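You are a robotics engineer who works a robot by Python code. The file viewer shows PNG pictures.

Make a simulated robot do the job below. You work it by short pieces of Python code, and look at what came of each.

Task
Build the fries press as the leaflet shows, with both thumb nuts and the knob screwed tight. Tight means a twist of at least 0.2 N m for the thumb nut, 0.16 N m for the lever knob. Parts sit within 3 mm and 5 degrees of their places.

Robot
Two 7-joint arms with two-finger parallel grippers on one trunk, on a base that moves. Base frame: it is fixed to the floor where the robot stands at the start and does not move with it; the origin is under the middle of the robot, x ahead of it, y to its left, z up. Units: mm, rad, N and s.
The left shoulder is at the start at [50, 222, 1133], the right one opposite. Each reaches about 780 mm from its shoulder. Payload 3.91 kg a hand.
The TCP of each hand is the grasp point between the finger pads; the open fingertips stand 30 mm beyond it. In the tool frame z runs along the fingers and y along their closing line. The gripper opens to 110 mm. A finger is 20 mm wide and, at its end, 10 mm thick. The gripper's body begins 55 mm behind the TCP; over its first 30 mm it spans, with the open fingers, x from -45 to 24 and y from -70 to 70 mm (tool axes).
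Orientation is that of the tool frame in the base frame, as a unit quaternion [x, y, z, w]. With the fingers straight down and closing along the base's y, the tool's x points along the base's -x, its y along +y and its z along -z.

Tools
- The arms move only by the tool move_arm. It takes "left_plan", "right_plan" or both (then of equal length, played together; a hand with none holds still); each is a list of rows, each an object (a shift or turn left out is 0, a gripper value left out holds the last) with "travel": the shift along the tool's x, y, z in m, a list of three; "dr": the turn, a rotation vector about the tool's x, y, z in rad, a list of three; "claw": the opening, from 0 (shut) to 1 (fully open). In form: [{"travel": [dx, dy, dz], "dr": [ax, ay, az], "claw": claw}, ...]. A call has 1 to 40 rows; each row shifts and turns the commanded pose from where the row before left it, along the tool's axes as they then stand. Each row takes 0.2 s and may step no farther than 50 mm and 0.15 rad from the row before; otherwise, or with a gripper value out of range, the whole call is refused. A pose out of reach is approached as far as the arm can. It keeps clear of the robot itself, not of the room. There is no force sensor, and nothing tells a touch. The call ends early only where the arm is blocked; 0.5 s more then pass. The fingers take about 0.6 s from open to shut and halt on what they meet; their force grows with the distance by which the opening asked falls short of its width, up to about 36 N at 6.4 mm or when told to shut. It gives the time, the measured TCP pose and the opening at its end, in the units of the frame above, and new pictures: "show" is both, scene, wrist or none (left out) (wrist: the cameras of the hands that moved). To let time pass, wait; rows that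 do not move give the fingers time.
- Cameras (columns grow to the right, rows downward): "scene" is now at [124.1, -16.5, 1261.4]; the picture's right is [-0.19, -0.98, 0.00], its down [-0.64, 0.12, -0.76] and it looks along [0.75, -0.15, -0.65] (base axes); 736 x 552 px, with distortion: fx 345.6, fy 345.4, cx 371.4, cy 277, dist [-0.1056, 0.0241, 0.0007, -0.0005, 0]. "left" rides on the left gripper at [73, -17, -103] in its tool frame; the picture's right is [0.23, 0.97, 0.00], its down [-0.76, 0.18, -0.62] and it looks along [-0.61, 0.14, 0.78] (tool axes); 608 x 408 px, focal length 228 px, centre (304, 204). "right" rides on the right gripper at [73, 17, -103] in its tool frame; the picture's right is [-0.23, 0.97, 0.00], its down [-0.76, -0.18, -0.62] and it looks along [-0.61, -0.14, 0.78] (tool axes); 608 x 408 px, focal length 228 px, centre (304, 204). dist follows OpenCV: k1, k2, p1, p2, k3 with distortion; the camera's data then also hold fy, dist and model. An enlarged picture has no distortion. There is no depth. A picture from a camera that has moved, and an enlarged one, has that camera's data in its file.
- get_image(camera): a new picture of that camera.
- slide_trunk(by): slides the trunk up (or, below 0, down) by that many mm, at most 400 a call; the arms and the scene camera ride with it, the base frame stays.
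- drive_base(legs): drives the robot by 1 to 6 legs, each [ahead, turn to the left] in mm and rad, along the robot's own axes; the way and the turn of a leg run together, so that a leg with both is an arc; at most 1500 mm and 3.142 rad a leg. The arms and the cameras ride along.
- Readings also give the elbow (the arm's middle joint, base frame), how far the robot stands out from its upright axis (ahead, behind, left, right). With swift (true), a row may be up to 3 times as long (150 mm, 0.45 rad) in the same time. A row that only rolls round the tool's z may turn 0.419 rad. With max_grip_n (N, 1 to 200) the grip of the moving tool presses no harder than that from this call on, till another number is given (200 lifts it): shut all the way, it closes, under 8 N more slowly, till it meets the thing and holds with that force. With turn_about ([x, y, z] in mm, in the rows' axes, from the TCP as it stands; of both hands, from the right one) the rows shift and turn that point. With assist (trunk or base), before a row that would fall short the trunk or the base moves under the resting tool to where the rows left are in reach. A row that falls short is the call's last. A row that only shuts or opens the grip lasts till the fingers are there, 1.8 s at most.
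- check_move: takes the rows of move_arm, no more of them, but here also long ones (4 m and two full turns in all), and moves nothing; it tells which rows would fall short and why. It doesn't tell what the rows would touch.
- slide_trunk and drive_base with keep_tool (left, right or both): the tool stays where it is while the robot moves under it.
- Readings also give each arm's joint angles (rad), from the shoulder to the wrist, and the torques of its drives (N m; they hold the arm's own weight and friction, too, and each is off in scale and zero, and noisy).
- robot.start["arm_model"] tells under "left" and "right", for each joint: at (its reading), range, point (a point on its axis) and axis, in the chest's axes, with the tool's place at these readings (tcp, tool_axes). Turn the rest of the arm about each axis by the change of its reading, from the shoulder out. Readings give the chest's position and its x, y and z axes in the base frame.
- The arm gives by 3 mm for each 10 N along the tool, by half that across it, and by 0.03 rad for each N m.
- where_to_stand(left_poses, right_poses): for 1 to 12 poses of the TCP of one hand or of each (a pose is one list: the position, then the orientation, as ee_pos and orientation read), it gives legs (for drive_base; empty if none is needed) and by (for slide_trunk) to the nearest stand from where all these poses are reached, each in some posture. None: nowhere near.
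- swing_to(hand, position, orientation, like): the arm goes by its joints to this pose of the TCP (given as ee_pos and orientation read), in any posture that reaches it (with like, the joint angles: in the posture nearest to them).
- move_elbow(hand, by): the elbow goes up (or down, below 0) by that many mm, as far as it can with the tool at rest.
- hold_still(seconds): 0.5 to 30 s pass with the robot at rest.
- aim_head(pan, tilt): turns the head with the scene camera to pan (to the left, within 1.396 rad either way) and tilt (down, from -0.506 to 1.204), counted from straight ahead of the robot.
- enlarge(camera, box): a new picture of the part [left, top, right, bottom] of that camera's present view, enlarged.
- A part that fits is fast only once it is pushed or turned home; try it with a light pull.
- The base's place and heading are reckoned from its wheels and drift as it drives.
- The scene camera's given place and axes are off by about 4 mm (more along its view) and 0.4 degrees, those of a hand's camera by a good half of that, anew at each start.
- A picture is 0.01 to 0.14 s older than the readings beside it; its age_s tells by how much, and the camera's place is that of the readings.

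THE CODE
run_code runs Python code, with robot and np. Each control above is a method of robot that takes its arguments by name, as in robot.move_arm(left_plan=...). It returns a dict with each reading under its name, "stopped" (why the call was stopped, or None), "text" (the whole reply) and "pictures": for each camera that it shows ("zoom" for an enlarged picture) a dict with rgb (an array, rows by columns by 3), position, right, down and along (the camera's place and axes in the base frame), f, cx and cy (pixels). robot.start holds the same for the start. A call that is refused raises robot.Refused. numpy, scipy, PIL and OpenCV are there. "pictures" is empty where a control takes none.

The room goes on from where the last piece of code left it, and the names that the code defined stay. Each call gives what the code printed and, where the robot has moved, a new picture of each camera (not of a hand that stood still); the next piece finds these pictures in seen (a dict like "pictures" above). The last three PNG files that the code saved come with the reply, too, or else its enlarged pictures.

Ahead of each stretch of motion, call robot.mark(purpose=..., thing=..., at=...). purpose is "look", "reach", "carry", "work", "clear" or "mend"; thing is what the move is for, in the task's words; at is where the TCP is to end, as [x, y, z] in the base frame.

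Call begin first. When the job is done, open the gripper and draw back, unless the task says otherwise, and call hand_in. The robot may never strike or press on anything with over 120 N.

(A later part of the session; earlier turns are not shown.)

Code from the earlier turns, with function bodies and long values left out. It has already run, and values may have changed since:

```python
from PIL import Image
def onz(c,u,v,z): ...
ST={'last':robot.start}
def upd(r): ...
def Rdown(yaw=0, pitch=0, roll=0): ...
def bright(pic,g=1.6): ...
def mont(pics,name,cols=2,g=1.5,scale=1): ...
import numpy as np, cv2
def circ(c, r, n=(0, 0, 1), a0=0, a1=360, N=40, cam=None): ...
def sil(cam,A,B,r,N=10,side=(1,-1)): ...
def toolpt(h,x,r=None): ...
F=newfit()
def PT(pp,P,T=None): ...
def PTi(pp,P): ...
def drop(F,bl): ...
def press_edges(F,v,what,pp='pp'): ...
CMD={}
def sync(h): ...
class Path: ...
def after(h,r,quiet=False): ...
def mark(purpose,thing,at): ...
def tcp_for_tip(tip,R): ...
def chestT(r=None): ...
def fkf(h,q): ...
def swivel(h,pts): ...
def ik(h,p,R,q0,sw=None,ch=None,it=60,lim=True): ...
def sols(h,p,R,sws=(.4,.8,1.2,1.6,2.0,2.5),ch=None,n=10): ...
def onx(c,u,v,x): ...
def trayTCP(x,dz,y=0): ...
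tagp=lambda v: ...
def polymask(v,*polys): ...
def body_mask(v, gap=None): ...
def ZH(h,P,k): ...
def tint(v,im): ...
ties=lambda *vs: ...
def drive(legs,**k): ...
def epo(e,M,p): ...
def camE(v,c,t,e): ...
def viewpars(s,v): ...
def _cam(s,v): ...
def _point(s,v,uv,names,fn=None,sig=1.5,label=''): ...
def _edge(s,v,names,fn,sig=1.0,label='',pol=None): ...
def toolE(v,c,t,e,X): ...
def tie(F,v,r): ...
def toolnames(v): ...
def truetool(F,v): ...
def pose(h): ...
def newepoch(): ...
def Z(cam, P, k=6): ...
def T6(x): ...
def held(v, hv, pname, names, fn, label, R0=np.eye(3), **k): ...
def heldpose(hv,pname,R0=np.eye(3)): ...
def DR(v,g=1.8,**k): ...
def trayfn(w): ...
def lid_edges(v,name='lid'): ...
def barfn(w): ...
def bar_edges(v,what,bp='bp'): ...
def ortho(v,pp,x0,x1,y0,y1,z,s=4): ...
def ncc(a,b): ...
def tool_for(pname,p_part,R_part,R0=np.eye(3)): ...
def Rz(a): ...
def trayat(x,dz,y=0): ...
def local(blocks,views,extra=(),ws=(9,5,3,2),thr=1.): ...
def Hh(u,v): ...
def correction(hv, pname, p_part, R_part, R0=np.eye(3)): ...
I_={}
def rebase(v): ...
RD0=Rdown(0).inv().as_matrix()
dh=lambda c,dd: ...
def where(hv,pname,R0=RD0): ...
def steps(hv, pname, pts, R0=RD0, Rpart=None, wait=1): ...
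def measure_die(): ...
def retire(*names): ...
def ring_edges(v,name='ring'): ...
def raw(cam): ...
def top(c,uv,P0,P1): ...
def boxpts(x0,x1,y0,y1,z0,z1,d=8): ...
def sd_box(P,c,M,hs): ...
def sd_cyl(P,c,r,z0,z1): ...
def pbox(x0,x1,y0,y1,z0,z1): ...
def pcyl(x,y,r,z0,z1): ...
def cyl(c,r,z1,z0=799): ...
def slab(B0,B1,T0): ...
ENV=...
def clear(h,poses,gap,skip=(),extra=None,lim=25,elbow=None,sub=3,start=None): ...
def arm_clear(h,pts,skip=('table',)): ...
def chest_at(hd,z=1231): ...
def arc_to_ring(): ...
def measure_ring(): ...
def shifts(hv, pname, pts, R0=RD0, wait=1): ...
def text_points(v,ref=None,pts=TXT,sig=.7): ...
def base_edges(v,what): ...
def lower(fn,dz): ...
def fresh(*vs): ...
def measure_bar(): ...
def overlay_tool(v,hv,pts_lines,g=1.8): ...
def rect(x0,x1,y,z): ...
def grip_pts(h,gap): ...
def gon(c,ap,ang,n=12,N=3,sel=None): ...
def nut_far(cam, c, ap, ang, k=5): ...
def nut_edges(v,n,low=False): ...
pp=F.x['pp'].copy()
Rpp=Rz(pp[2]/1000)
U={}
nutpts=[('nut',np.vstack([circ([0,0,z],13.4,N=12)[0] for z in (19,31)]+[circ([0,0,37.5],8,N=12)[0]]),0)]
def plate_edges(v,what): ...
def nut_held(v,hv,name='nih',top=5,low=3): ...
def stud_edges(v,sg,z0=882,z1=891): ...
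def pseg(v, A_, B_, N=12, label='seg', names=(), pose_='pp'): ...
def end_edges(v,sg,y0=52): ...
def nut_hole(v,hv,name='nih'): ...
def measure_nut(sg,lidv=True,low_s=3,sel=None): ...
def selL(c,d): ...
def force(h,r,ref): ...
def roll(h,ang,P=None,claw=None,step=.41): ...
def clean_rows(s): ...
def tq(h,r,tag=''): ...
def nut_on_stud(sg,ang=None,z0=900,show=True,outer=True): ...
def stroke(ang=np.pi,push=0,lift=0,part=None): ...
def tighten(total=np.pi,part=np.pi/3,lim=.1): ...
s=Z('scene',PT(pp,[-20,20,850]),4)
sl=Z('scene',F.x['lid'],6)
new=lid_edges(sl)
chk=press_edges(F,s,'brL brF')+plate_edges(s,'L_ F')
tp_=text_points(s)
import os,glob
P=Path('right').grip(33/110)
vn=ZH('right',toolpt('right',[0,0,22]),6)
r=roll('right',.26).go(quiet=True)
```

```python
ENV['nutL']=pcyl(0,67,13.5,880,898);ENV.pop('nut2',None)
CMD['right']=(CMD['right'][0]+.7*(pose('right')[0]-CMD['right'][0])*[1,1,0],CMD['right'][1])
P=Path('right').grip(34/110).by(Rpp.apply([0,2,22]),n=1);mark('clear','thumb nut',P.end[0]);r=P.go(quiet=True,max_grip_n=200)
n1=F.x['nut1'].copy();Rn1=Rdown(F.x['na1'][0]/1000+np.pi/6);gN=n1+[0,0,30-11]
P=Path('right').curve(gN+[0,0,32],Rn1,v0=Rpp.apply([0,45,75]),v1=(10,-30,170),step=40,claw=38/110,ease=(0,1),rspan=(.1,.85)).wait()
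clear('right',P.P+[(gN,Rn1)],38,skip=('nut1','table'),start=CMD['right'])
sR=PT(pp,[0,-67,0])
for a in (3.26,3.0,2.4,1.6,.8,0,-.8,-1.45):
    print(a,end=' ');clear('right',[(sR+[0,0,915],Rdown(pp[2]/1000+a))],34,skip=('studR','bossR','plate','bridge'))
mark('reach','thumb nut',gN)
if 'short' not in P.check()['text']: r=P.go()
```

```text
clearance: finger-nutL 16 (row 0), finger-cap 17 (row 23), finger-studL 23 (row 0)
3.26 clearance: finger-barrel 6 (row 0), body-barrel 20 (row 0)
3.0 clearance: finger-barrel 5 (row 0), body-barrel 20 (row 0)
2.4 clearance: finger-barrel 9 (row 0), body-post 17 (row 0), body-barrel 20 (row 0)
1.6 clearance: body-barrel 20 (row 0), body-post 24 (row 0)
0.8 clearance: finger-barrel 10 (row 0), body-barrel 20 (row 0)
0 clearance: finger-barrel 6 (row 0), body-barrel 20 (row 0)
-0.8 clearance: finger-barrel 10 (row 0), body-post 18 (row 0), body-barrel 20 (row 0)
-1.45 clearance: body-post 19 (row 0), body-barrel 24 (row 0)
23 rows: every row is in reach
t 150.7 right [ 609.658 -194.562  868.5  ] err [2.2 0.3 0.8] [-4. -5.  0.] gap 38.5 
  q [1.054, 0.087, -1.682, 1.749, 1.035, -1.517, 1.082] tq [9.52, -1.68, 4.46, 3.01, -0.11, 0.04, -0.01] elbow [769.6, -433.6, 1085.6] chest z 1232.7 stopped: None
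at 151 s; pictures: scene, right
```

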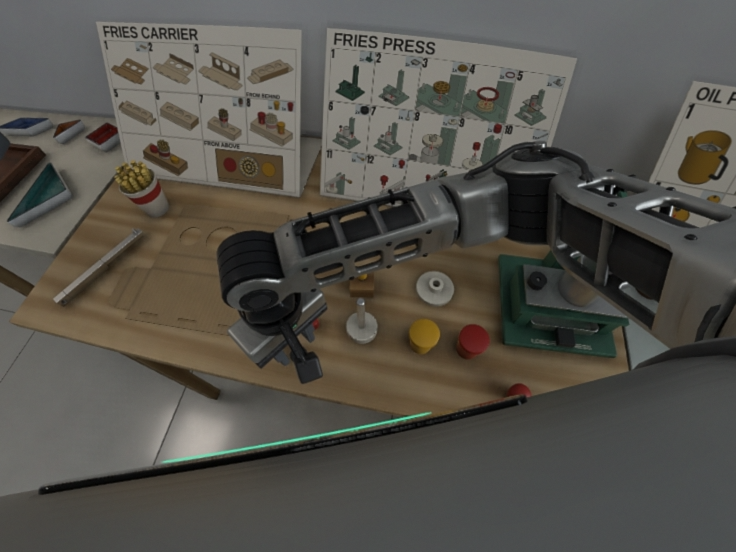

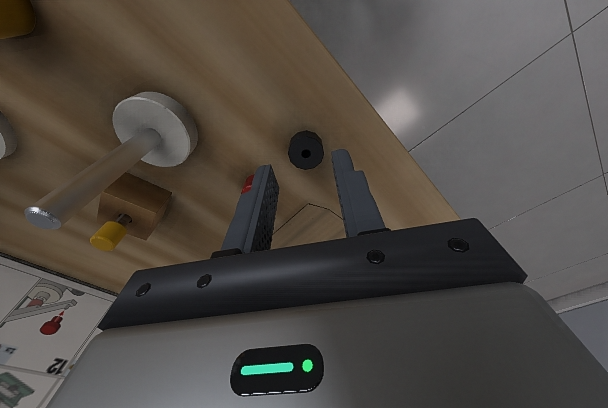

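```python
W={};W['R']=ZH('right',F.x['nut1'],6);W['Rpl']=Z('right',[684.5,-271,850],1.8);W['Rpl2']=Z('right',[684.5,-271,812],3.5);W['Rrod']=Z('right',F.x['rod'],5);W['Rpin']=Z('right',F.x['pin']-[0,0,15],4)
new=nut_edges(W['R'],'1',True)
local(new,[W['R']],['na1'],ws=(25,14,8,4,2));F.report(new);p,R=truetool(F,W['R']);print(p,CMD['right'][0],gN,F.x['na1'])
def rebase(v,g=.65):
    h=v['cam'];p,R=truetool(F,v);CMD[h]=(CMD[h][0]+g*(p-CMD[h][0]),CMD[h][1])
rebase(W['R']);P=Path('right');Rn1=Rdown(F.x['na1'][0]/1000+np.pi/6)
for dz in (20,7,0): P.line(gN+[0,0,dz],Rn1,n=1)
mark('reach','thumb nut',gN);r=P.wait().go()
v=ZH('right',F.x['nut1'],6);new=nut_edges(v,'1',True);local(new,[v],ws=(25,14,8,4,2));F.report(new,lim=.4)
p,R=truetool(F,v);off=R.inv().apply(F.x['nut1']-p);print('nut in tool',off);mont([DR(v,2.2)],'a.png',cols=1)
```

```text
right150.7 nutTop1 25 / 25 med|r| 0.31 mean 0.27
  right150.7 nutLow1 15 / 15 med|r| 0.22 mean 0.23
[ 609.614 -195.295  868.284] [ 607.465 -194.875  867.745] [ 607.465 -194.875  835.745] [620.458]
t 151.7 right [ 606.557 -193.764  835.9  ] err [-0.9  1.1  0.2] [-4. -5.  0.] gap 38.5 
  q [1.002, 0.075, -1.723, 1.677, 0.981, -1.456, 1.056] tq [9.24, -2.06, 4.42, 2.69, -0.13, 0.05, -0.06] elbow [762.1, -437.9, 1067.5] chest z 1232.7 stopped: None
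nut in tool [ 0.472 -0.131 19.627]
at 152 s; pictures: scene, right, a.png
```

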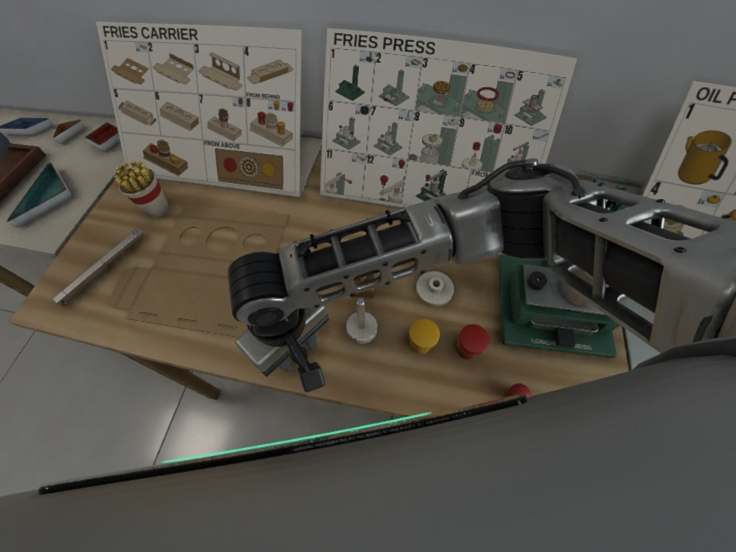

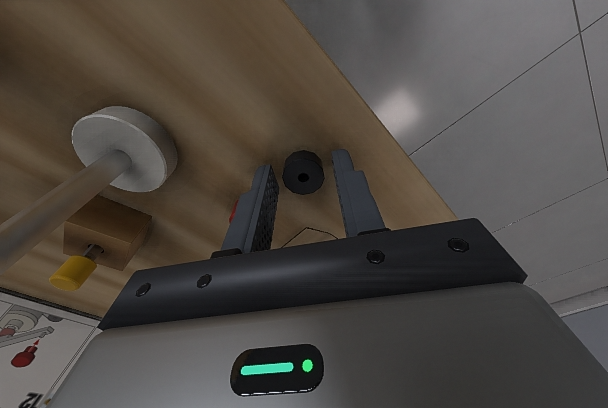

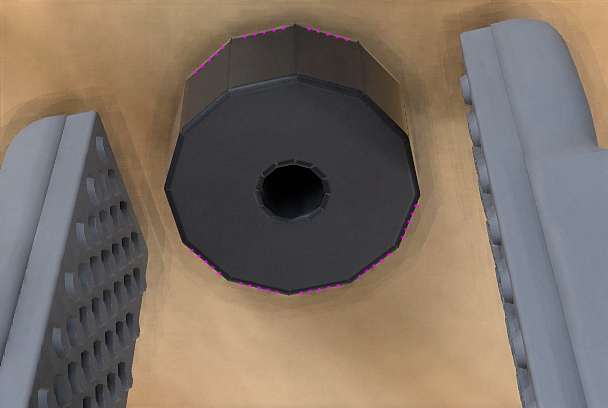

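```python
r=Path('right').grip(0).go();retire('nut1')
yR0=pp[2]/1000+3.22;RR0=Rdown(yR0);tN=sR+[0,0,894.4+18+19.6]
P=Path('right').by([0,0,10],n=1).by([0,0,30],n=1).curve(PT(pp,[-20,5,1022]),Rdown(yR0-.45),v0=(0,0,170),v1=Rpp.apply([-25,110,8]),step=36,ease=(0,0),rspan=(0.05,1)).curve(tN+[0,0,14],RR0,v0=Rpp.apply([12,-50,-4]),v1=(0,0,60),step=30,ease=(0,1),rspan=(0,.7)).wait()
clear('right',P.P[1:],26,extra=nutpts,skip=('nut1','table'));mark('carry','thumb nut',tN)
if 'short' not in P.check()['text']: r=P.go();print([l for l in r['text'].split('\n') if 'allow' in l])
```

```text
t 152.2 right [ 606.557 -193.864  835.9  ] err [-0.9  1.   0.2] [-4. -5.  0.] gap 25.0 
  q [1.002, 0.075, -1.723, 1.677, 0.981, -1.456, 1.056] tq [9.78, -2.69, 4.37, 2.87, -0.08, 0.01, -0.04] elbow [762.1, -437.9, 1067.5] chest z 1232.7 stopped: None
clearance: finger-barrel 10 (row 19), nut-studR 14 (row 20), nut-barrel 19 (row 18), finger-studR 23 (row 20)
23 rows: every row is in reach
t 157.2 right [ 830.966 -639.809  945.5  ] err [-0.6  0.9 -0.5] [8. 1. 4.] gap 25.0 
  q [1.176, 1.805, -1.604, 2.149, 1.415, -1.168, -2.51] tq [3.15, 5.07, 4.66, 0.73, -0.06, -0.05, -0.05] elbow [649.8, -837.3, 1248.8] chest z 1230.8 stopped: None
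["right joints allow a turn about the tool's z of: [5.411, -0.349]"]
at 157 s; pictures: scene, right
```

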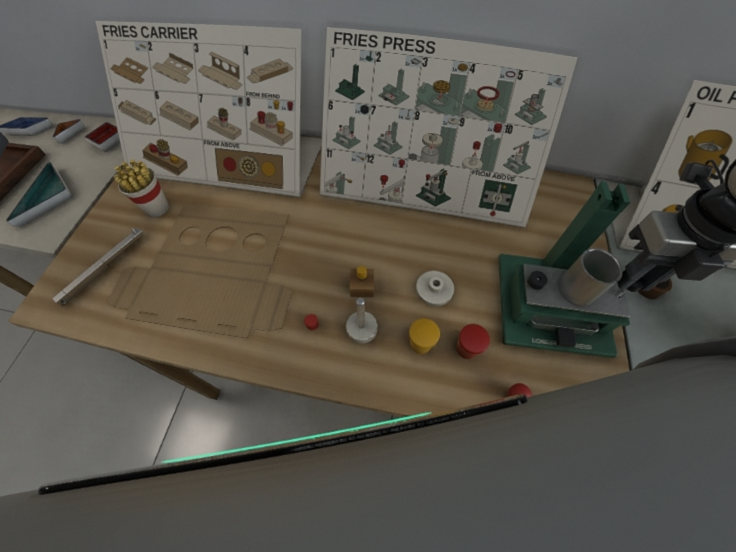

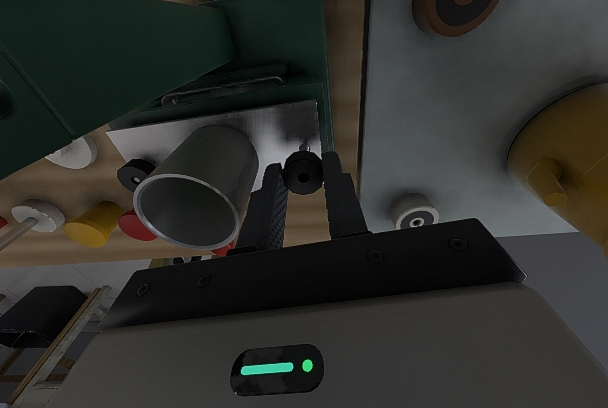

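```python
drop(F,[b for b in F.blocks if 'bp2' in b['names'] or 'nih' in b['names'] or b['label']=='bartop']);F.par('bp2',F.x['bp2']+[-.5,0,-9],[1.5,1.5,20])
F.par('brim',[949.9,28.9])
def rim_edges(v,a0=100,a1=260): return [F.edge(v,['bp2','brim'],lambda c,p,d:circ([p[0],p[1],d[0]],d[1],a0=a0,a1=a1,N=32,cam=c),label='barRim')]
def measure_nutR(stud=True):
    vn=ZH('right',toolpt('right',[0,0,40]),4.5);vw=ZH('right',PT(pp,[10,-15,900]),1.7);s=Z('scene',PT(pp,[0,-15,905]),5)
    fresh(vn,s);drop(F,[b for b in F.blocks if 'nih' in b['names']]);F.par('nih',[.47,0,19.6,0,0,0],[.3,.2,.4,4,4,30])
    nt=nut_held(vn,vn,top=5)
    new=plate_edges(vw,'B R')+press_edges(F,vw,'brB')+rim_edges(vw)+plate_edges(vn,'R B')+(stud_edges(vn,-1,880,885) if stud else [])
    ns=press_edges(F,s,'brL')+plate_edges(s,'L_ F R')+stud_edges(s,-1,882,889)+text_points(s)+rim_edges(s)
    local(ns,[s],['bp2','brim'],ws=(10,6,3));local(new+nt+ns,[vn,s],['nih','bp2','brim'],ws=(14,8,4,2));F.report(new+nt+ns,lim=.6);F.show('nih','brim');print('plate',PTi(F.x['pp'],[*F.x['bp2'][:2],0]),F.x['bp2'][2]-F.x['pp'][2])
    p,R=heldpose(vn,'nih',RD0);print('nut foot from stud',PTi(F.x['pp'],p+R.apply([0,0,-18]))-[0,-67,0],'tilt',R.apply([0,0,1])[:2])
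    mont([DR(vn,2.5),DR(vw,2.5),DR(s,2)],'a.png',cols=3,scale=.85);return vn
v=measure_nutR()
```

```text
right157.2 plB 24 / 24 med|r| 0.68 mean -0.62
  right157.2 brB 27 / 32 med|r| 0.90 mean -0.58
  right157.2 barRim 22 / 32 med|r| 0.72 mean 0.03
  right157.2 plB 0 / 24 med|r| 0.00 mean 0.00
  right157.2 stud 7 / 16 med|r| 0.78 mean -0.19
  scene157.2 brL 0 / 20 med|r| 0.00 mean 0.00
  scene157.2 plF 18 / 24 med|r| 1.39 mean 1.32
  scene157.2 plR 7 / 16 med|r| 0.66 mean 0.63
  scene157.2 barRim 23 / 32 med|r| 0.64 mean 0.02
nih [ 0.649 -0.05  19.418  0.206 -0.008  2.767] +- [ 0.14  0.11  0.25  3.96  3.97 22.07]
brim [945.568  30.417] +- [0.6  0.56]
plate [-1.61  0.62  0.  ] -0.8320475236071445
nut foot from stud [ -0.477   1.187 907.825] tilt [ 0.001 -0.007]
at 157 s; pictures: a.png
```

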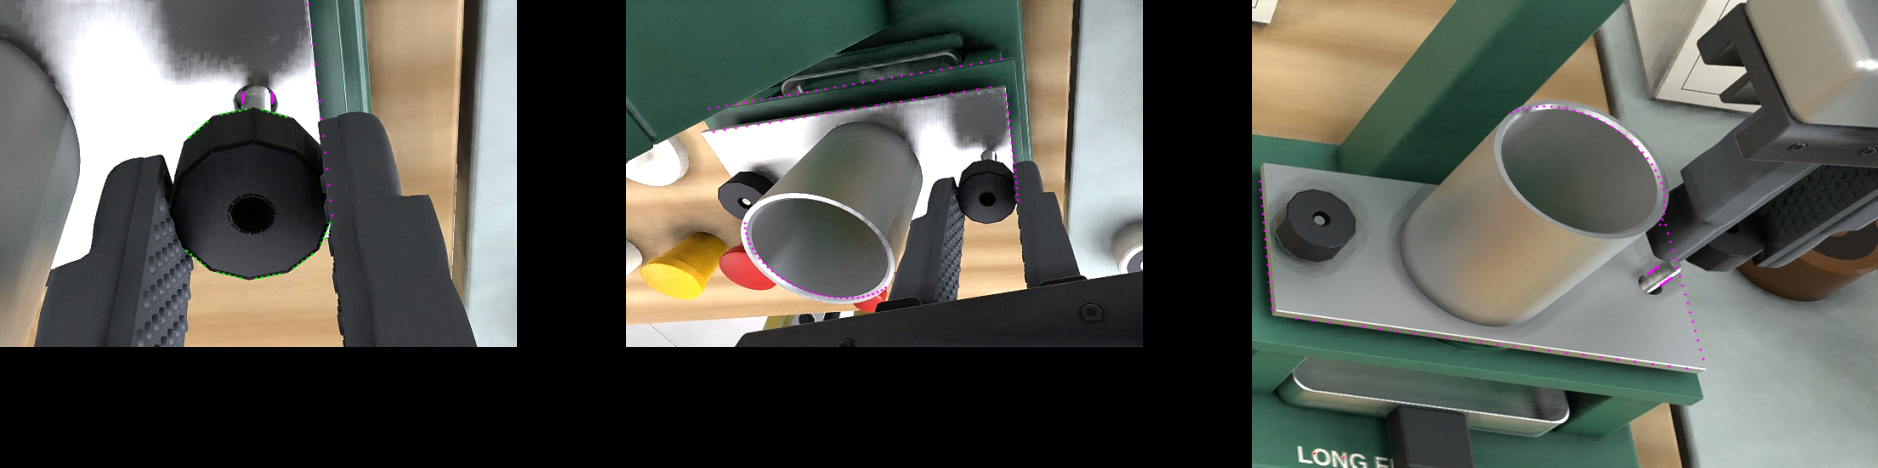

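```python
s=Z('scene',PT(pp,[0,0,890]),5.5);vw=ZH('right',PT(pp,[25,-55,885]),3.5);X_={'s':s,'vw':vw}
Image.fromarray(cv2.resize(bright(s,1.9),None,fx=2,fy=2,interpolation=cv2.INTER_CUBIC)).save('a.png');Image.fromarray(cv2.resize(bright(vw,2.2),None,fx=2,fy=2,interpolation=cv2.INTER_CUBIC)).save('b.png')
```

```text
at 157 s; pictures: a.png, b.png
```

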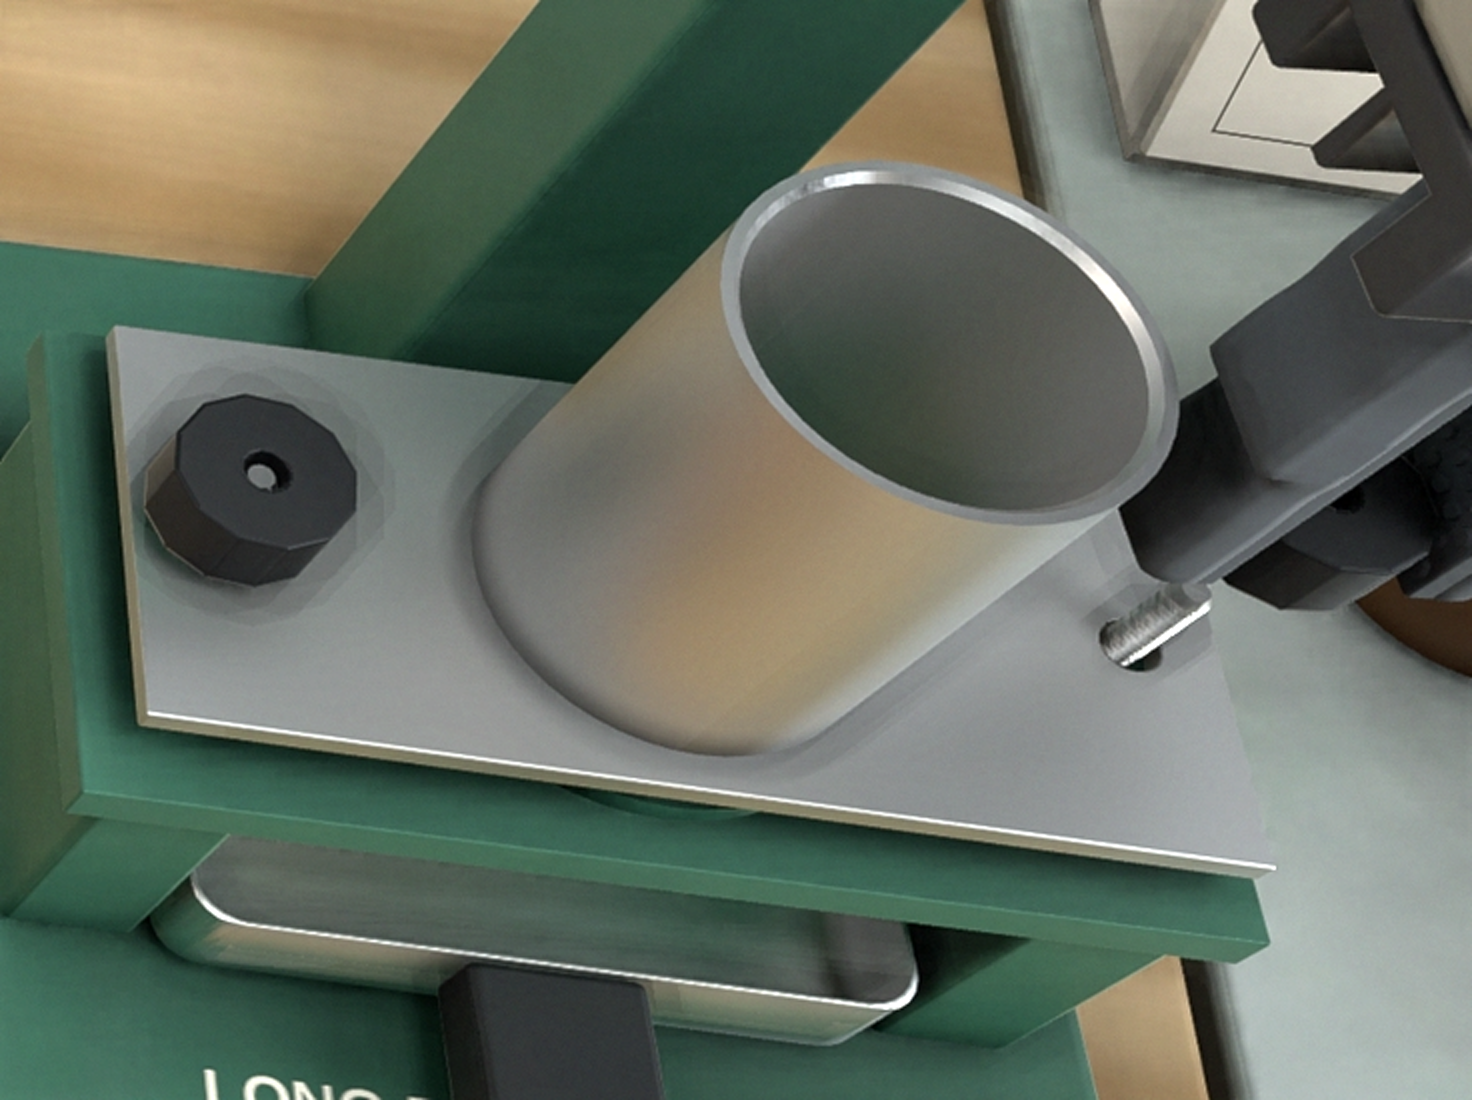

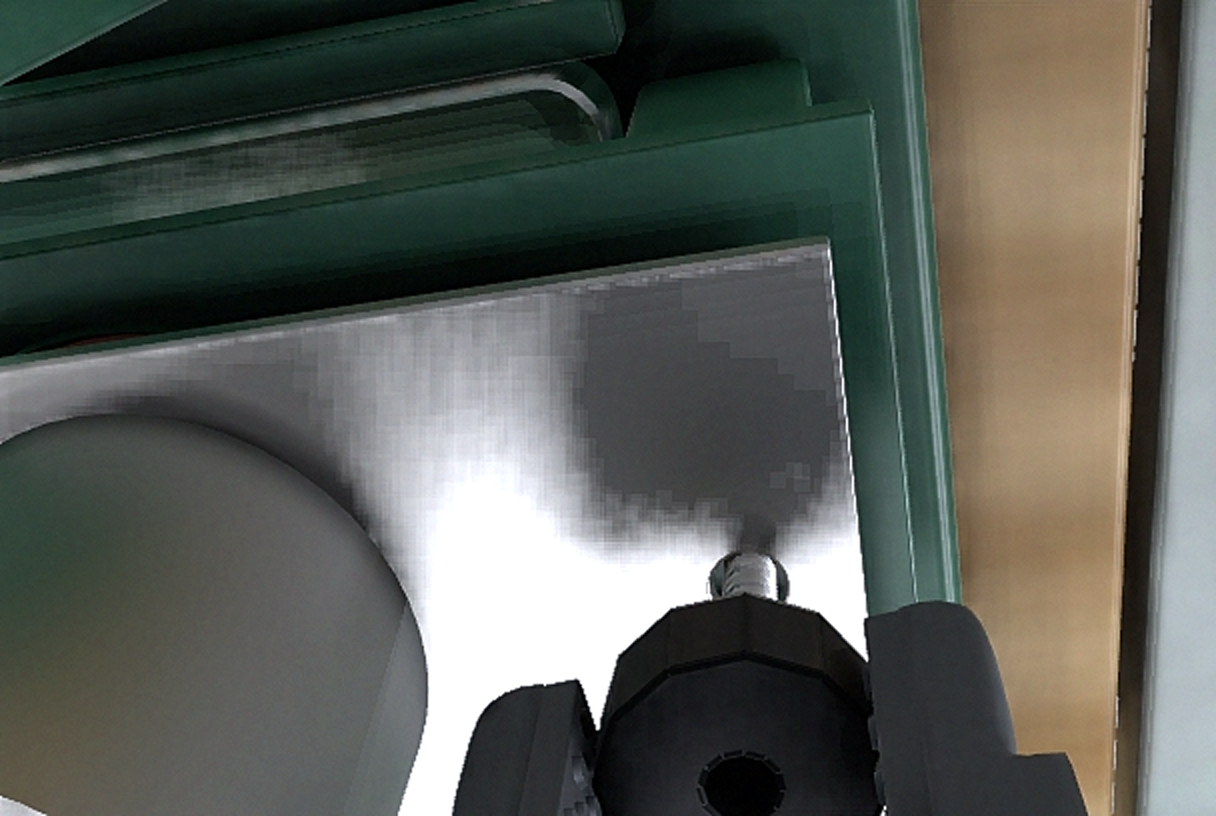

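```python
s,vw=X_['s'],X_['vw'];fresh(s,vw);drop(F,[b for b in F.blocks if 'bp2' in b['names'] or 'nih' in b['names']])
h2=lambda u,v:((u+.5)/2-.5,(v+.5)/2-.5)
def plate_pt(v,uv,sx,sy,sig=1.): return F.point(v,uv,['bp2','bard','plz'],lambda p,d,z:PT(p,[sx*d[5],sy*d[6],z[0]]),sig=sig,label='plc')
def bridge_pt(v,uv,sx,sy,sig=1.): return F.point(v,uv,['pp','bridge'],lambda p,b:PT(p,[sx*b[0],sy*b[1],b[2]]),sig=sig,label='brc')
def hole_pt(v,uv,sy): return F.point(v,uv,['bp2','bard','plz'],lambda p,d,z:PT(p,[0,sy*d[0],z[0]]),sig=1,label='hole')
ps=[plate_pt(s,h2(117,327),1,1),plate_pt(s,h2(149,713),-1,1),plate_pt(s,h2(1276,867),-1,-1),bridge_pt(s,h2(82,793),-1,1),bridge_pt(s,h2(1270,939),-1,-1),bridge_pt(s,h2(44,334),1,1),hole_pt(s,h2(1131,646),-1),
    F.point(s,h2(262,475),['pp','stud'],lambda p,q:PT(p,[0,q[0],q[1]]),label='stopL'),plate_pt(vw,h2(829,244),1,-1),bridge_pt(vw,h2(873,112),1,-1),hole_pt(vw,h2(749,581),-1)]
F.par('bp2',pp,[1.5,1.5,20]);F.solve([tagp(s),tagp(vw),'bp2'],ps+ties(vw));F.report(ps,lim=.7);print('plate',PTi(pp,[*F.x['bp2'][:2],0]),F.x['bp2'][2]-pp[2])
sf=F.fix(s);rr_=np.array([onz(sf,*h2(*q),950) for q in ((870,160),(722,280),(1020,524),(1178,400),(1040,208),(800,440))]);print(np.linalg.norm(rr_[:,:2]-F.x['bp2'][:2],axis=1))
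F.par('brim',[950,28.9],[3,.1])
def measure_nutR(stud=True,keep=False):
    vn=ZH('right',toolpt('right',[0,0,40]),4.5);vw=ZH('right',PT(pp,[15,-15,900]),1.8);s=Z('scene',PT(pp,[0,-15,905]),5)
    if not keep: fresh(vn,s)
    drop(F,[b for b in F.blocks if 'nih' in b['names']]);F.par('nih',[.47,0,19.6,0,0,0],[.3,.2,.4,4,4,30])
    nt=nut_held(vn,vn,top=5)
    new=plate_edges(vw,'B R')+rim_edges(vw)+plate_edges(vn,'R')+(stud_edges(vn,-1,880,885) if stud else [])
    ns=rim_edges(s,100,200)+text_points(s)+stud_edges(s,-1,882,889)
    if keep: local(new+nt+ns+ps,[vn,s],['nih','bp2','brim'],ws=(4,3,2))
    else: local(new+nt+ns,[vn,s],['nih'],ws=(10,6,3,2))
    F.report(new+nt+ns,lim=.6);F.show('nih','brim');print('plate',PTi(F.x['pp'],[*F.x['bp2'][:2],0]),F.x['bp2'][2]-F.x['pp'][2])
    p,R=heldpose(vn,'nih',RD0);print('nut foot from stud',PTi(F.x['pp'],p+R.apply([0,0,-18]))-[0,-67,0],'tilt',R.apply([0,0,1])[:2])
    def selR(c,d): return nut_far(-c,np.array([0,0,-d[2]]),d[0],0,5)
    chk=[held(s,vn,'nih',['nutd'],selR,'nutS',RD0)]
    mont([DR(vn,2.5),DR(vw,2.5),DR(s,2)],'a.png',cols=3,scale=.85);drop(F,chk);return vn
v=measure_nutR(keep=True)
```

```text
scene157.2 plc [-1.3 -1.5]
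  scene157.2 plc [0. 1.]
  scene157.2 brc [ 1.3 -0.1]
  scene157.2 brc [0.7 3. ]
  scene157.2 brc [-0.1 -2.1]
  scene157.2 hole [-0.8 -1.2]
  scene157.2 stopL [-1.   1.9]
  right157.2 plc [ 0.7 -0.9]
  right157.2 hole [0.5 2.9]
plate [-0.452  0.388  0.   ] -10.294166949265701
[28.82  28.788 29.018 28.893 28.936 30.037]
nih [ 0.65  -0.049 19.421  0.205 -0.013  2.404] +- [ 0.14  0.11  0.25  3.96  3.97 22.06]
brim [950.039  28.918] +- [0.22 0.1 ]
plate [-0.39   0.254  0.   ] -10.690745523554853
nut foot from stud [  0.717   0.667 907.458] tilt [ 0.    -0.006]
at 157 s; pictures: a.png
```

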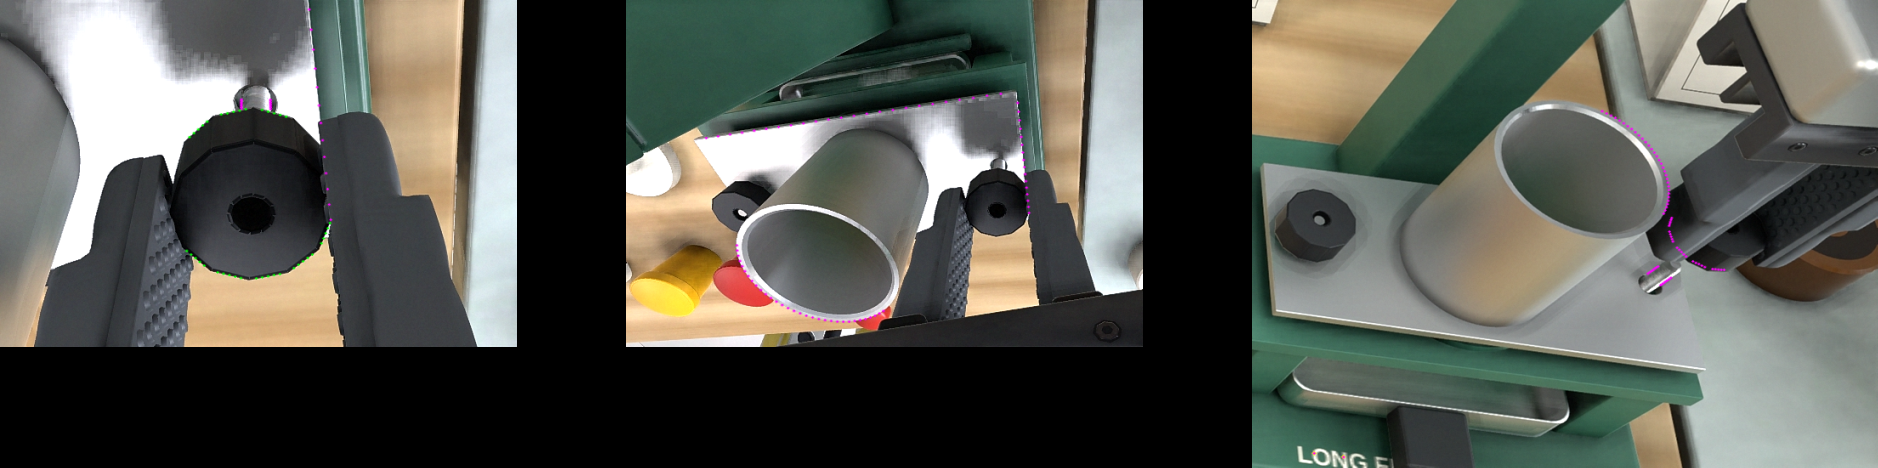

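```python
r=shifts(v,'nih',[[0,-67,904+18],[0,-67,899.5+18],[0,-67,896.5+18]]).go()
```

```text
t 158.1 right [ 830.067 -641.91   933.8  ] err [-0.9 -0.5 -1.2] [8. 1. 4.] gap 25.0 
  q [1.155, 1.794, -1.628, 2.136, 1.396, -1.129, -2.503] tq [2.81, 4.2, 4.35, 0.45, -0.16, 0.03, 0.0] elbow [651.0, -833.7, 1248.6] chest z 1230.8 stopped: None
at 158 s; pictures: scene, right
```

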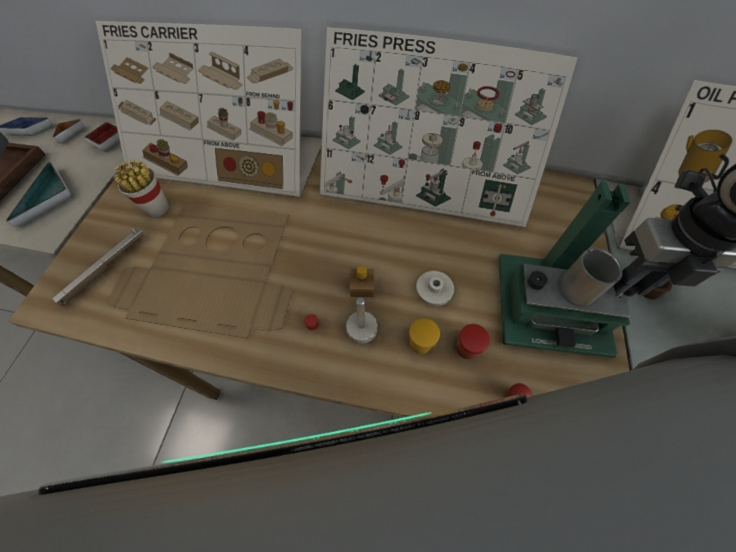

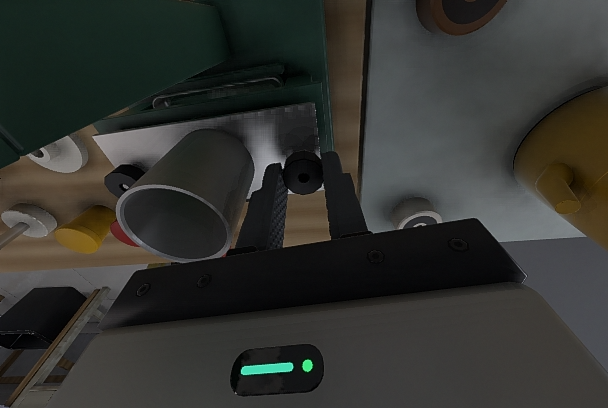

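```python
v=measure_nutR(stud=False)
```

```text
right158.1 plB 24 / 24 med|r| 1.01 mean -0.57
nih [ 0.479 -0.127 19.568  0.345  0.227 -0.2  ] +- [ 0.14  0.1   0.25  3.96  3.97 21.51]
brim [950.039  28.918] +- 
plate [-0.39   0.254  0.   ] -10.690745523554853
nut foot from stud [ -1.152  -0.386 895.809] tilt [ 0.001 -0.007]
at 158 s; pictures: a.png
```

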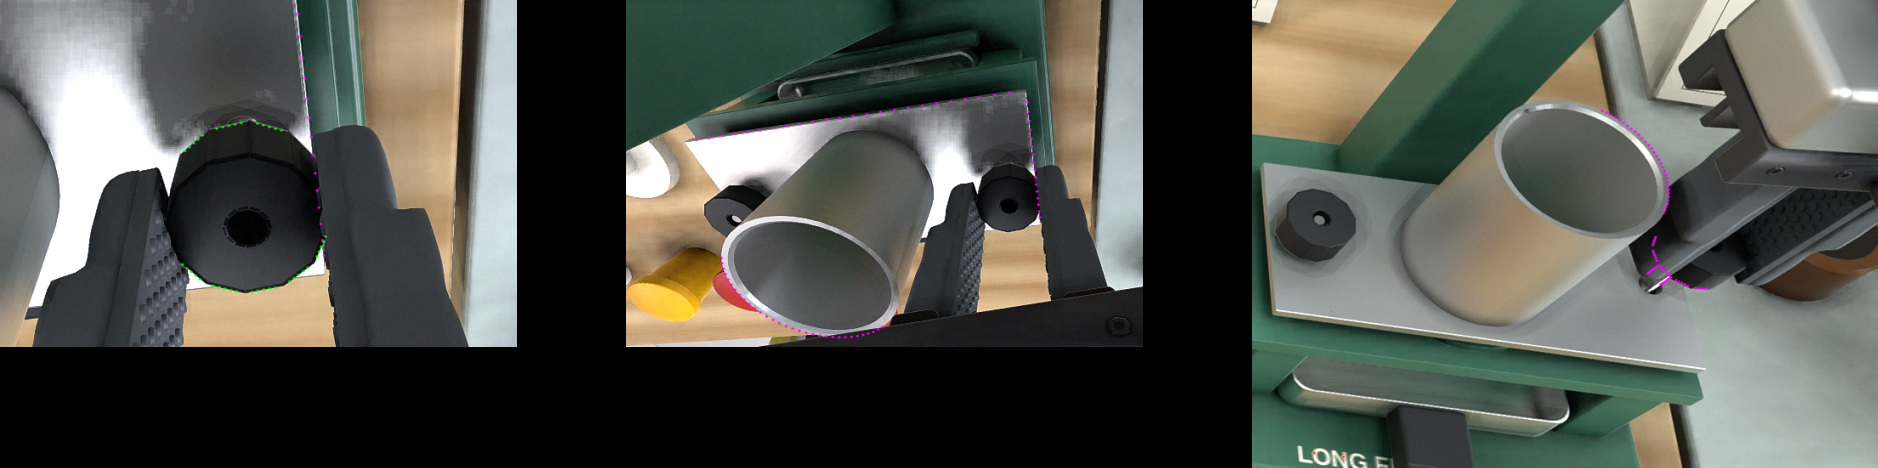

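```python
drop(F,[b for b in F.blocks if 'nih' in b['names']])
ref=ST['last'];mark('work','thumb nut',sR+[0,0,917]);p0=pose('right')[0]
r=Path('right').by(Rpp.apply([.85,.3,-.8]),n=1).by([0,0,-2],n=1).by([0,0,-3],n=1).wait().go(quiet=True);tq('right',r);print(pose('right')[0]-p0)
if force('right',r,ref)[2]<4:
    r=Path('right').by([0,0,-5],n=1).by([0,0,-4],n=1).wait().go(quiet=True);tq('right',r);print(pose('right')[0]-p0)
```

```text
t 159.1 pos [ -1.4 -68.3 926.7] lag [8. 1. 4.] q7 -2.498 tq7 -0.07 gap 25.0 F [ 0.8  0.2 -1.3] 
[ 0.3 -0.3 -7.1]
 t 159.8 pos [ -0.7 -66.5 921.3] lag [4. 1. 4.] q7 -2.491 tq7 0.0 gap 25.0 F [ 0.8 -1.7  4.6] 
[  0.699   1.6   -12.5  ]
at 160 s; pictures: scene, right
```

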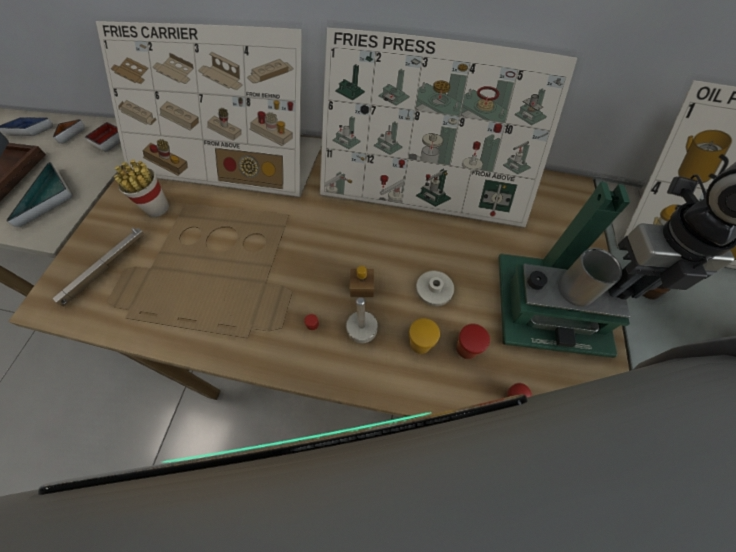

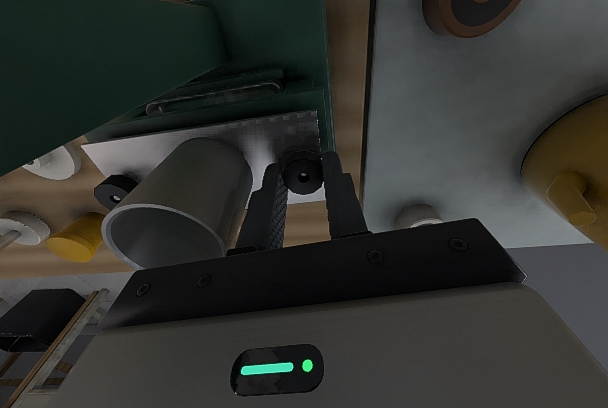

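```python
A3=1.5*np.pi
r=roll('right',A3).go(quiet=True,max_grip_n=20);tq('right',r)
for k,push in enumerate((1.0,0.6,0)):
    if r['right_joint torques'][6]>.1 or r['stopped']: break
    r=stroke(A3,push=push)
```

```text
t 163.0 pos [  0.3 -67.2 920. ] lag [-9.  2.  4.] q7 2.22 tq7 -0.06 gap 25.5 F [ 5.  -2.7  4.2] 
 t 169.9 pos [ -0.9 -68.5 920.1] lag [-4.  1.  4.] q7 2.222 tq7 -0.03 gap 25.3 F [ 3.  -1.4  2.1] 
 t 176.9 pos [  0.3 -67.8 915.7] lag [-5. -4.  4.] q7 2.232 tq7 0.04 gap 25.3 F [ 3.6 -0.9 -2. ] 
 t 184.0 pos [ -1.  -67.9 917.9] lag [-3. -0.  1.] q7 2.225 tq7 0.0 gap 25.3 F [ 3.6 -0.8 -1.8]
at 184 s; pictures: scene, right
```

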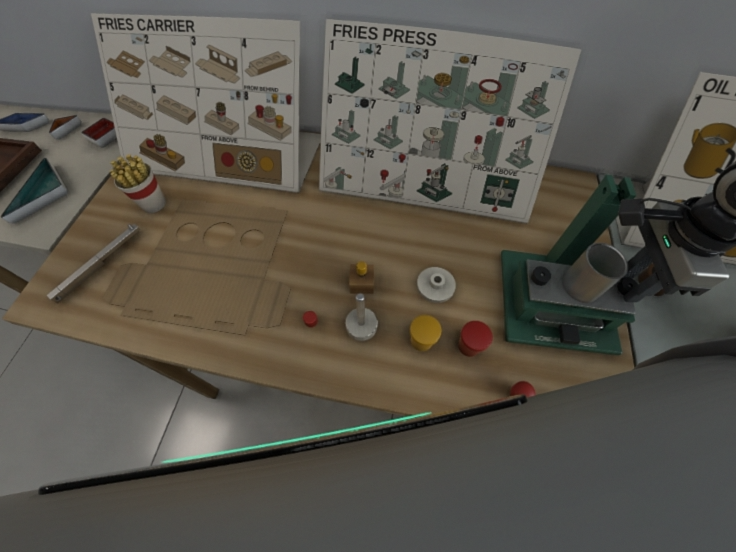

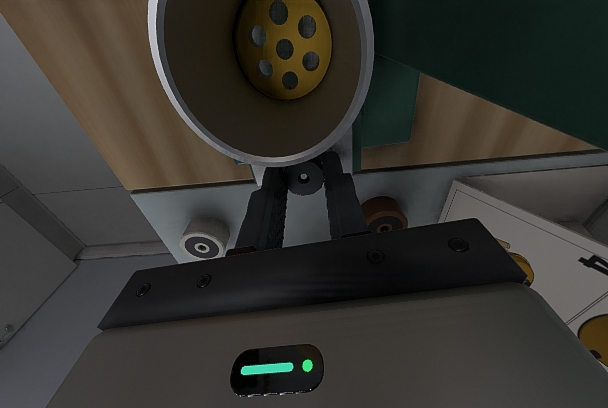

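```python
def nutR_height(z0):
    sp=PT(pp,[0,-67,0]);s=Z('scene',PT(pp,[0,-35,900]),6);v=ZH('right',sp+[0,0,890],3);fresh(v,s)
    p,R=truetool(F,v);yaw=np.arctan2(*R.apply([-1,0,0])[[1,0]])
    F.par('nos',[0,0,z0,yaw*1000],[.15,.15,5,100]);cen=lambda p,n:PT(p,[n[0],-67+n[1],n[2]])
    new=end_edges(v,-1,58)+rim_edges(v,120,240);local(new,[v],[],ws=(12,6,3,2))
    nt=[F.edge(v,['pp','nos','nutd'],lambda c,p,n,d:nut_far(c,cen(p,n)-[0,0,.5],d[0],n[3]/1000,3),label='nutTop')]
    local(nt,[],['nos'],ws=(14,8,4,2));F.report(new+nt,lim=.8);n=F.x['nos'];print('nut foot z %.2f'%(n[2]-18),'angle from hand %.0f'%(n[3]-yaw*1000),'in tool',truetool(F,v)[1].inv().apply(cen(pp,n)-truetool(F,v)[0]))
    mont([DR(v,2.4),DR(s,2.2)],'a.png');drop(F,nt+new)
nutR_height(898.7)
```

```text
right184.0 pl1 8 / 12 med|r| 1.06 mean -1.09
  right184.0 plEnd 6 / 40 med|r| 1.71 mean 0.18
nut foot z 880.51 angle from hand -7 in tool [-0.02  -0.145 19.462]
at 184 s; pictures: a.png
```

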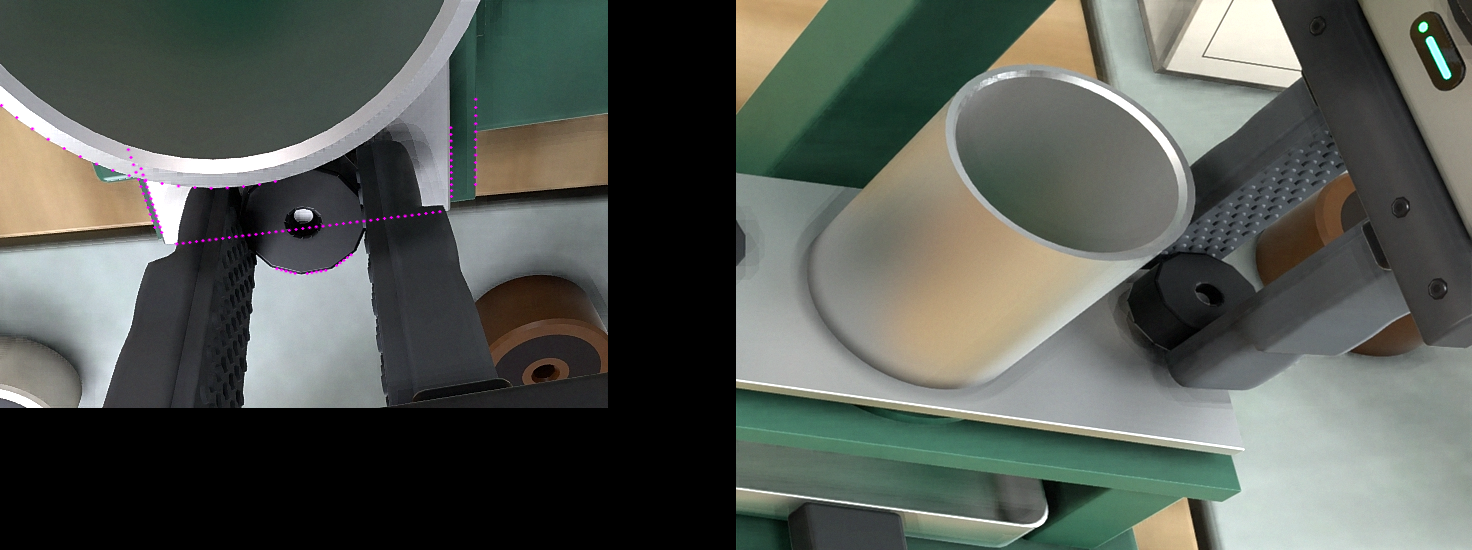

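```python
log=[]
r=stroke(A3,part=np.pi);done=np.pi
def t7(): return ST['last']['right_joint torques'][6]
strokes=0
while t7()<.29 and strokes<2 and not r['stopped']:
    part=np.pi/2 if t7()<.08 else np.pi/6 if t7()>.2 else np.pi/3
    if done+1e-6>=A3:
        P=Path('right').grip(33/110);roll('right',-np.pi,P).wait().grip(0);roll('right',part,P);r=P.go(quiet=True,max_grip_n=30);done=A3-np.pi+part;strokes+=1
    else:
        part=min(part,A3-done);r=roll('right',part).go(quiet=True);done+=part
    tq('right',r,'%.2f'%done)
```

```text
t 189.9 pos [  0.4 -66.2 916.6] lag [-3. -6. -0.] q7 0.654 tq7 -0.09 gap 25.3 F [ 4.   0.5 -5.3] 
4.71 t 191.2 pos [ -0.1 -66.6 916.4] lag [-3. -0.  3.] q7 2.229 tq7 0.0 gap 25.3 F [ 4.2 -0.8 -6.2] 
3.14 t 195.4 pos [ -0.  -66.2 917.1] lag [ 0. -2. -4.] q7 0.651 tq7 0.14 gap 25.2 F [ 4.   2.7 -1.6] 
4.19 t 196.5 pos [ -0.1 -66.3 917. ] lag [-2.  1. -8.] q7 1.691 tq7 0.26 gap 25.2 F [ 4.4  2.3 -6.1] 
4.71 t 197.4 pos [ -0.2 -66.3 917. ] lag [-4.  5. -7.] q7 2.206 tq7 0.3 gap 25.3 F [ 4.3  2.5 -5. ]
at 197 s; pictures: scene
```

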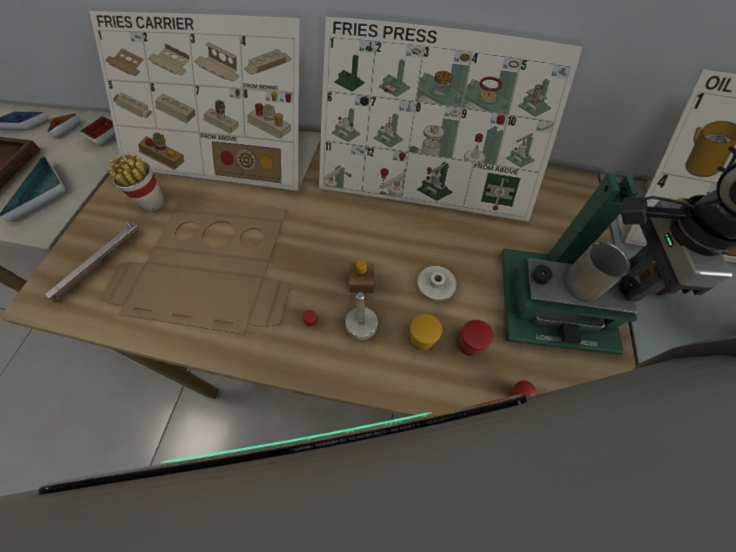

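```python
print(ST['last']['chest position'])
F.par('plg',[F.x['rod'][0],F.x['rod'][1]]);F.par('plgd',[25,813,6,904.5,799.5])
# head radius, head top z, rod radius, rod top z, head foot z
Y={};Y['Spl']=Z('scene',[684.5,-271,850],5);Y['Scap']=Z('scene',F.x['cap'],6);Y['Slid']=Z('scene',F.x['lid'],6)
def plgfn(w):
    return dict(far=lambda c,d:circ([0,0,d[1]-.7],d[0],a0=100,a1=260,N=24,cam=c),foot=lambda c,d:circ([0,0,d[4]],d[0],a0=-65,a1=65,N=24,cam=c),
      rod=lambda c,d:sil(c,[0,0,d[1]+6],[0,0,d[3]-6],d[2],N=24),tip=lambda c,d:circ([0,0,d[3]],d[2]-1.3,N=20),tipfar=lambda c,d:circ([0,0,d[3]-.9],d[2]-.3,a0=115,a1=245,N=12,cam=c))[w]
def plg_edges(v,what,name='plg'):
    def mk(w):
        def fn(cam,p,d):
            o=np.array([p[0],p[1],0]);P,T=plgfn(w)(cam-o,d);return P+o,T
        return fn
    return [F.edge(v,[name,'plgd'],mk(w),label='plg'+w) for w in what.split()]
npl=plg_edges(W['Rpl2'],'far foot')+plg_edges(W['Rrod'],'rod tipfar')+plg_edges(Y['Spl'],'far foot rod tipfar')+plg_edges(U['Rpl'],'far')+plg_edges(I_['Rplunger'],'far foot rod tipfar')
nl=lid_edges(Y['Slid']);local(nl,[Y['Slid']])
mont([DR(x) for x in (W['Rpl2'],W['Rrod'],Y['Spl'],I_['Rplunger'])],'b.png',cols=4,scale=.6)
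local(npl,[W['Rpl2'],Y['Spl']],['plg','plgd'],ws=(10,6,3,2));F.report(npl,lim=.5);F.show('plg','plgd')
mont([DR(x) for x in (W['Rpl2'],W['Rrod'],Y['Spl'],I_['Rplunger'])],'a.png',cols=2)
```

```text
[390.7, -389.7, 1214.7]
  right150.7 plgtipfar 7 / 12 med|r| 0.66 mean 0.30
  right85.4 plgfar 9 / 24 med|r| 1.30 mean -1.00
  right41.7 plgtipfar 0 / 12 med|r| 0.00 mean 0.00
plg [ 683.21  -271.487] +- [0.23 0.26]
plgd [ 24.739 817.25    5.971 903.939 801.266] +- [0.12 0.32 0.04 0.23 0.4 ]
at 197 s; pictures: b.png, a.png
```

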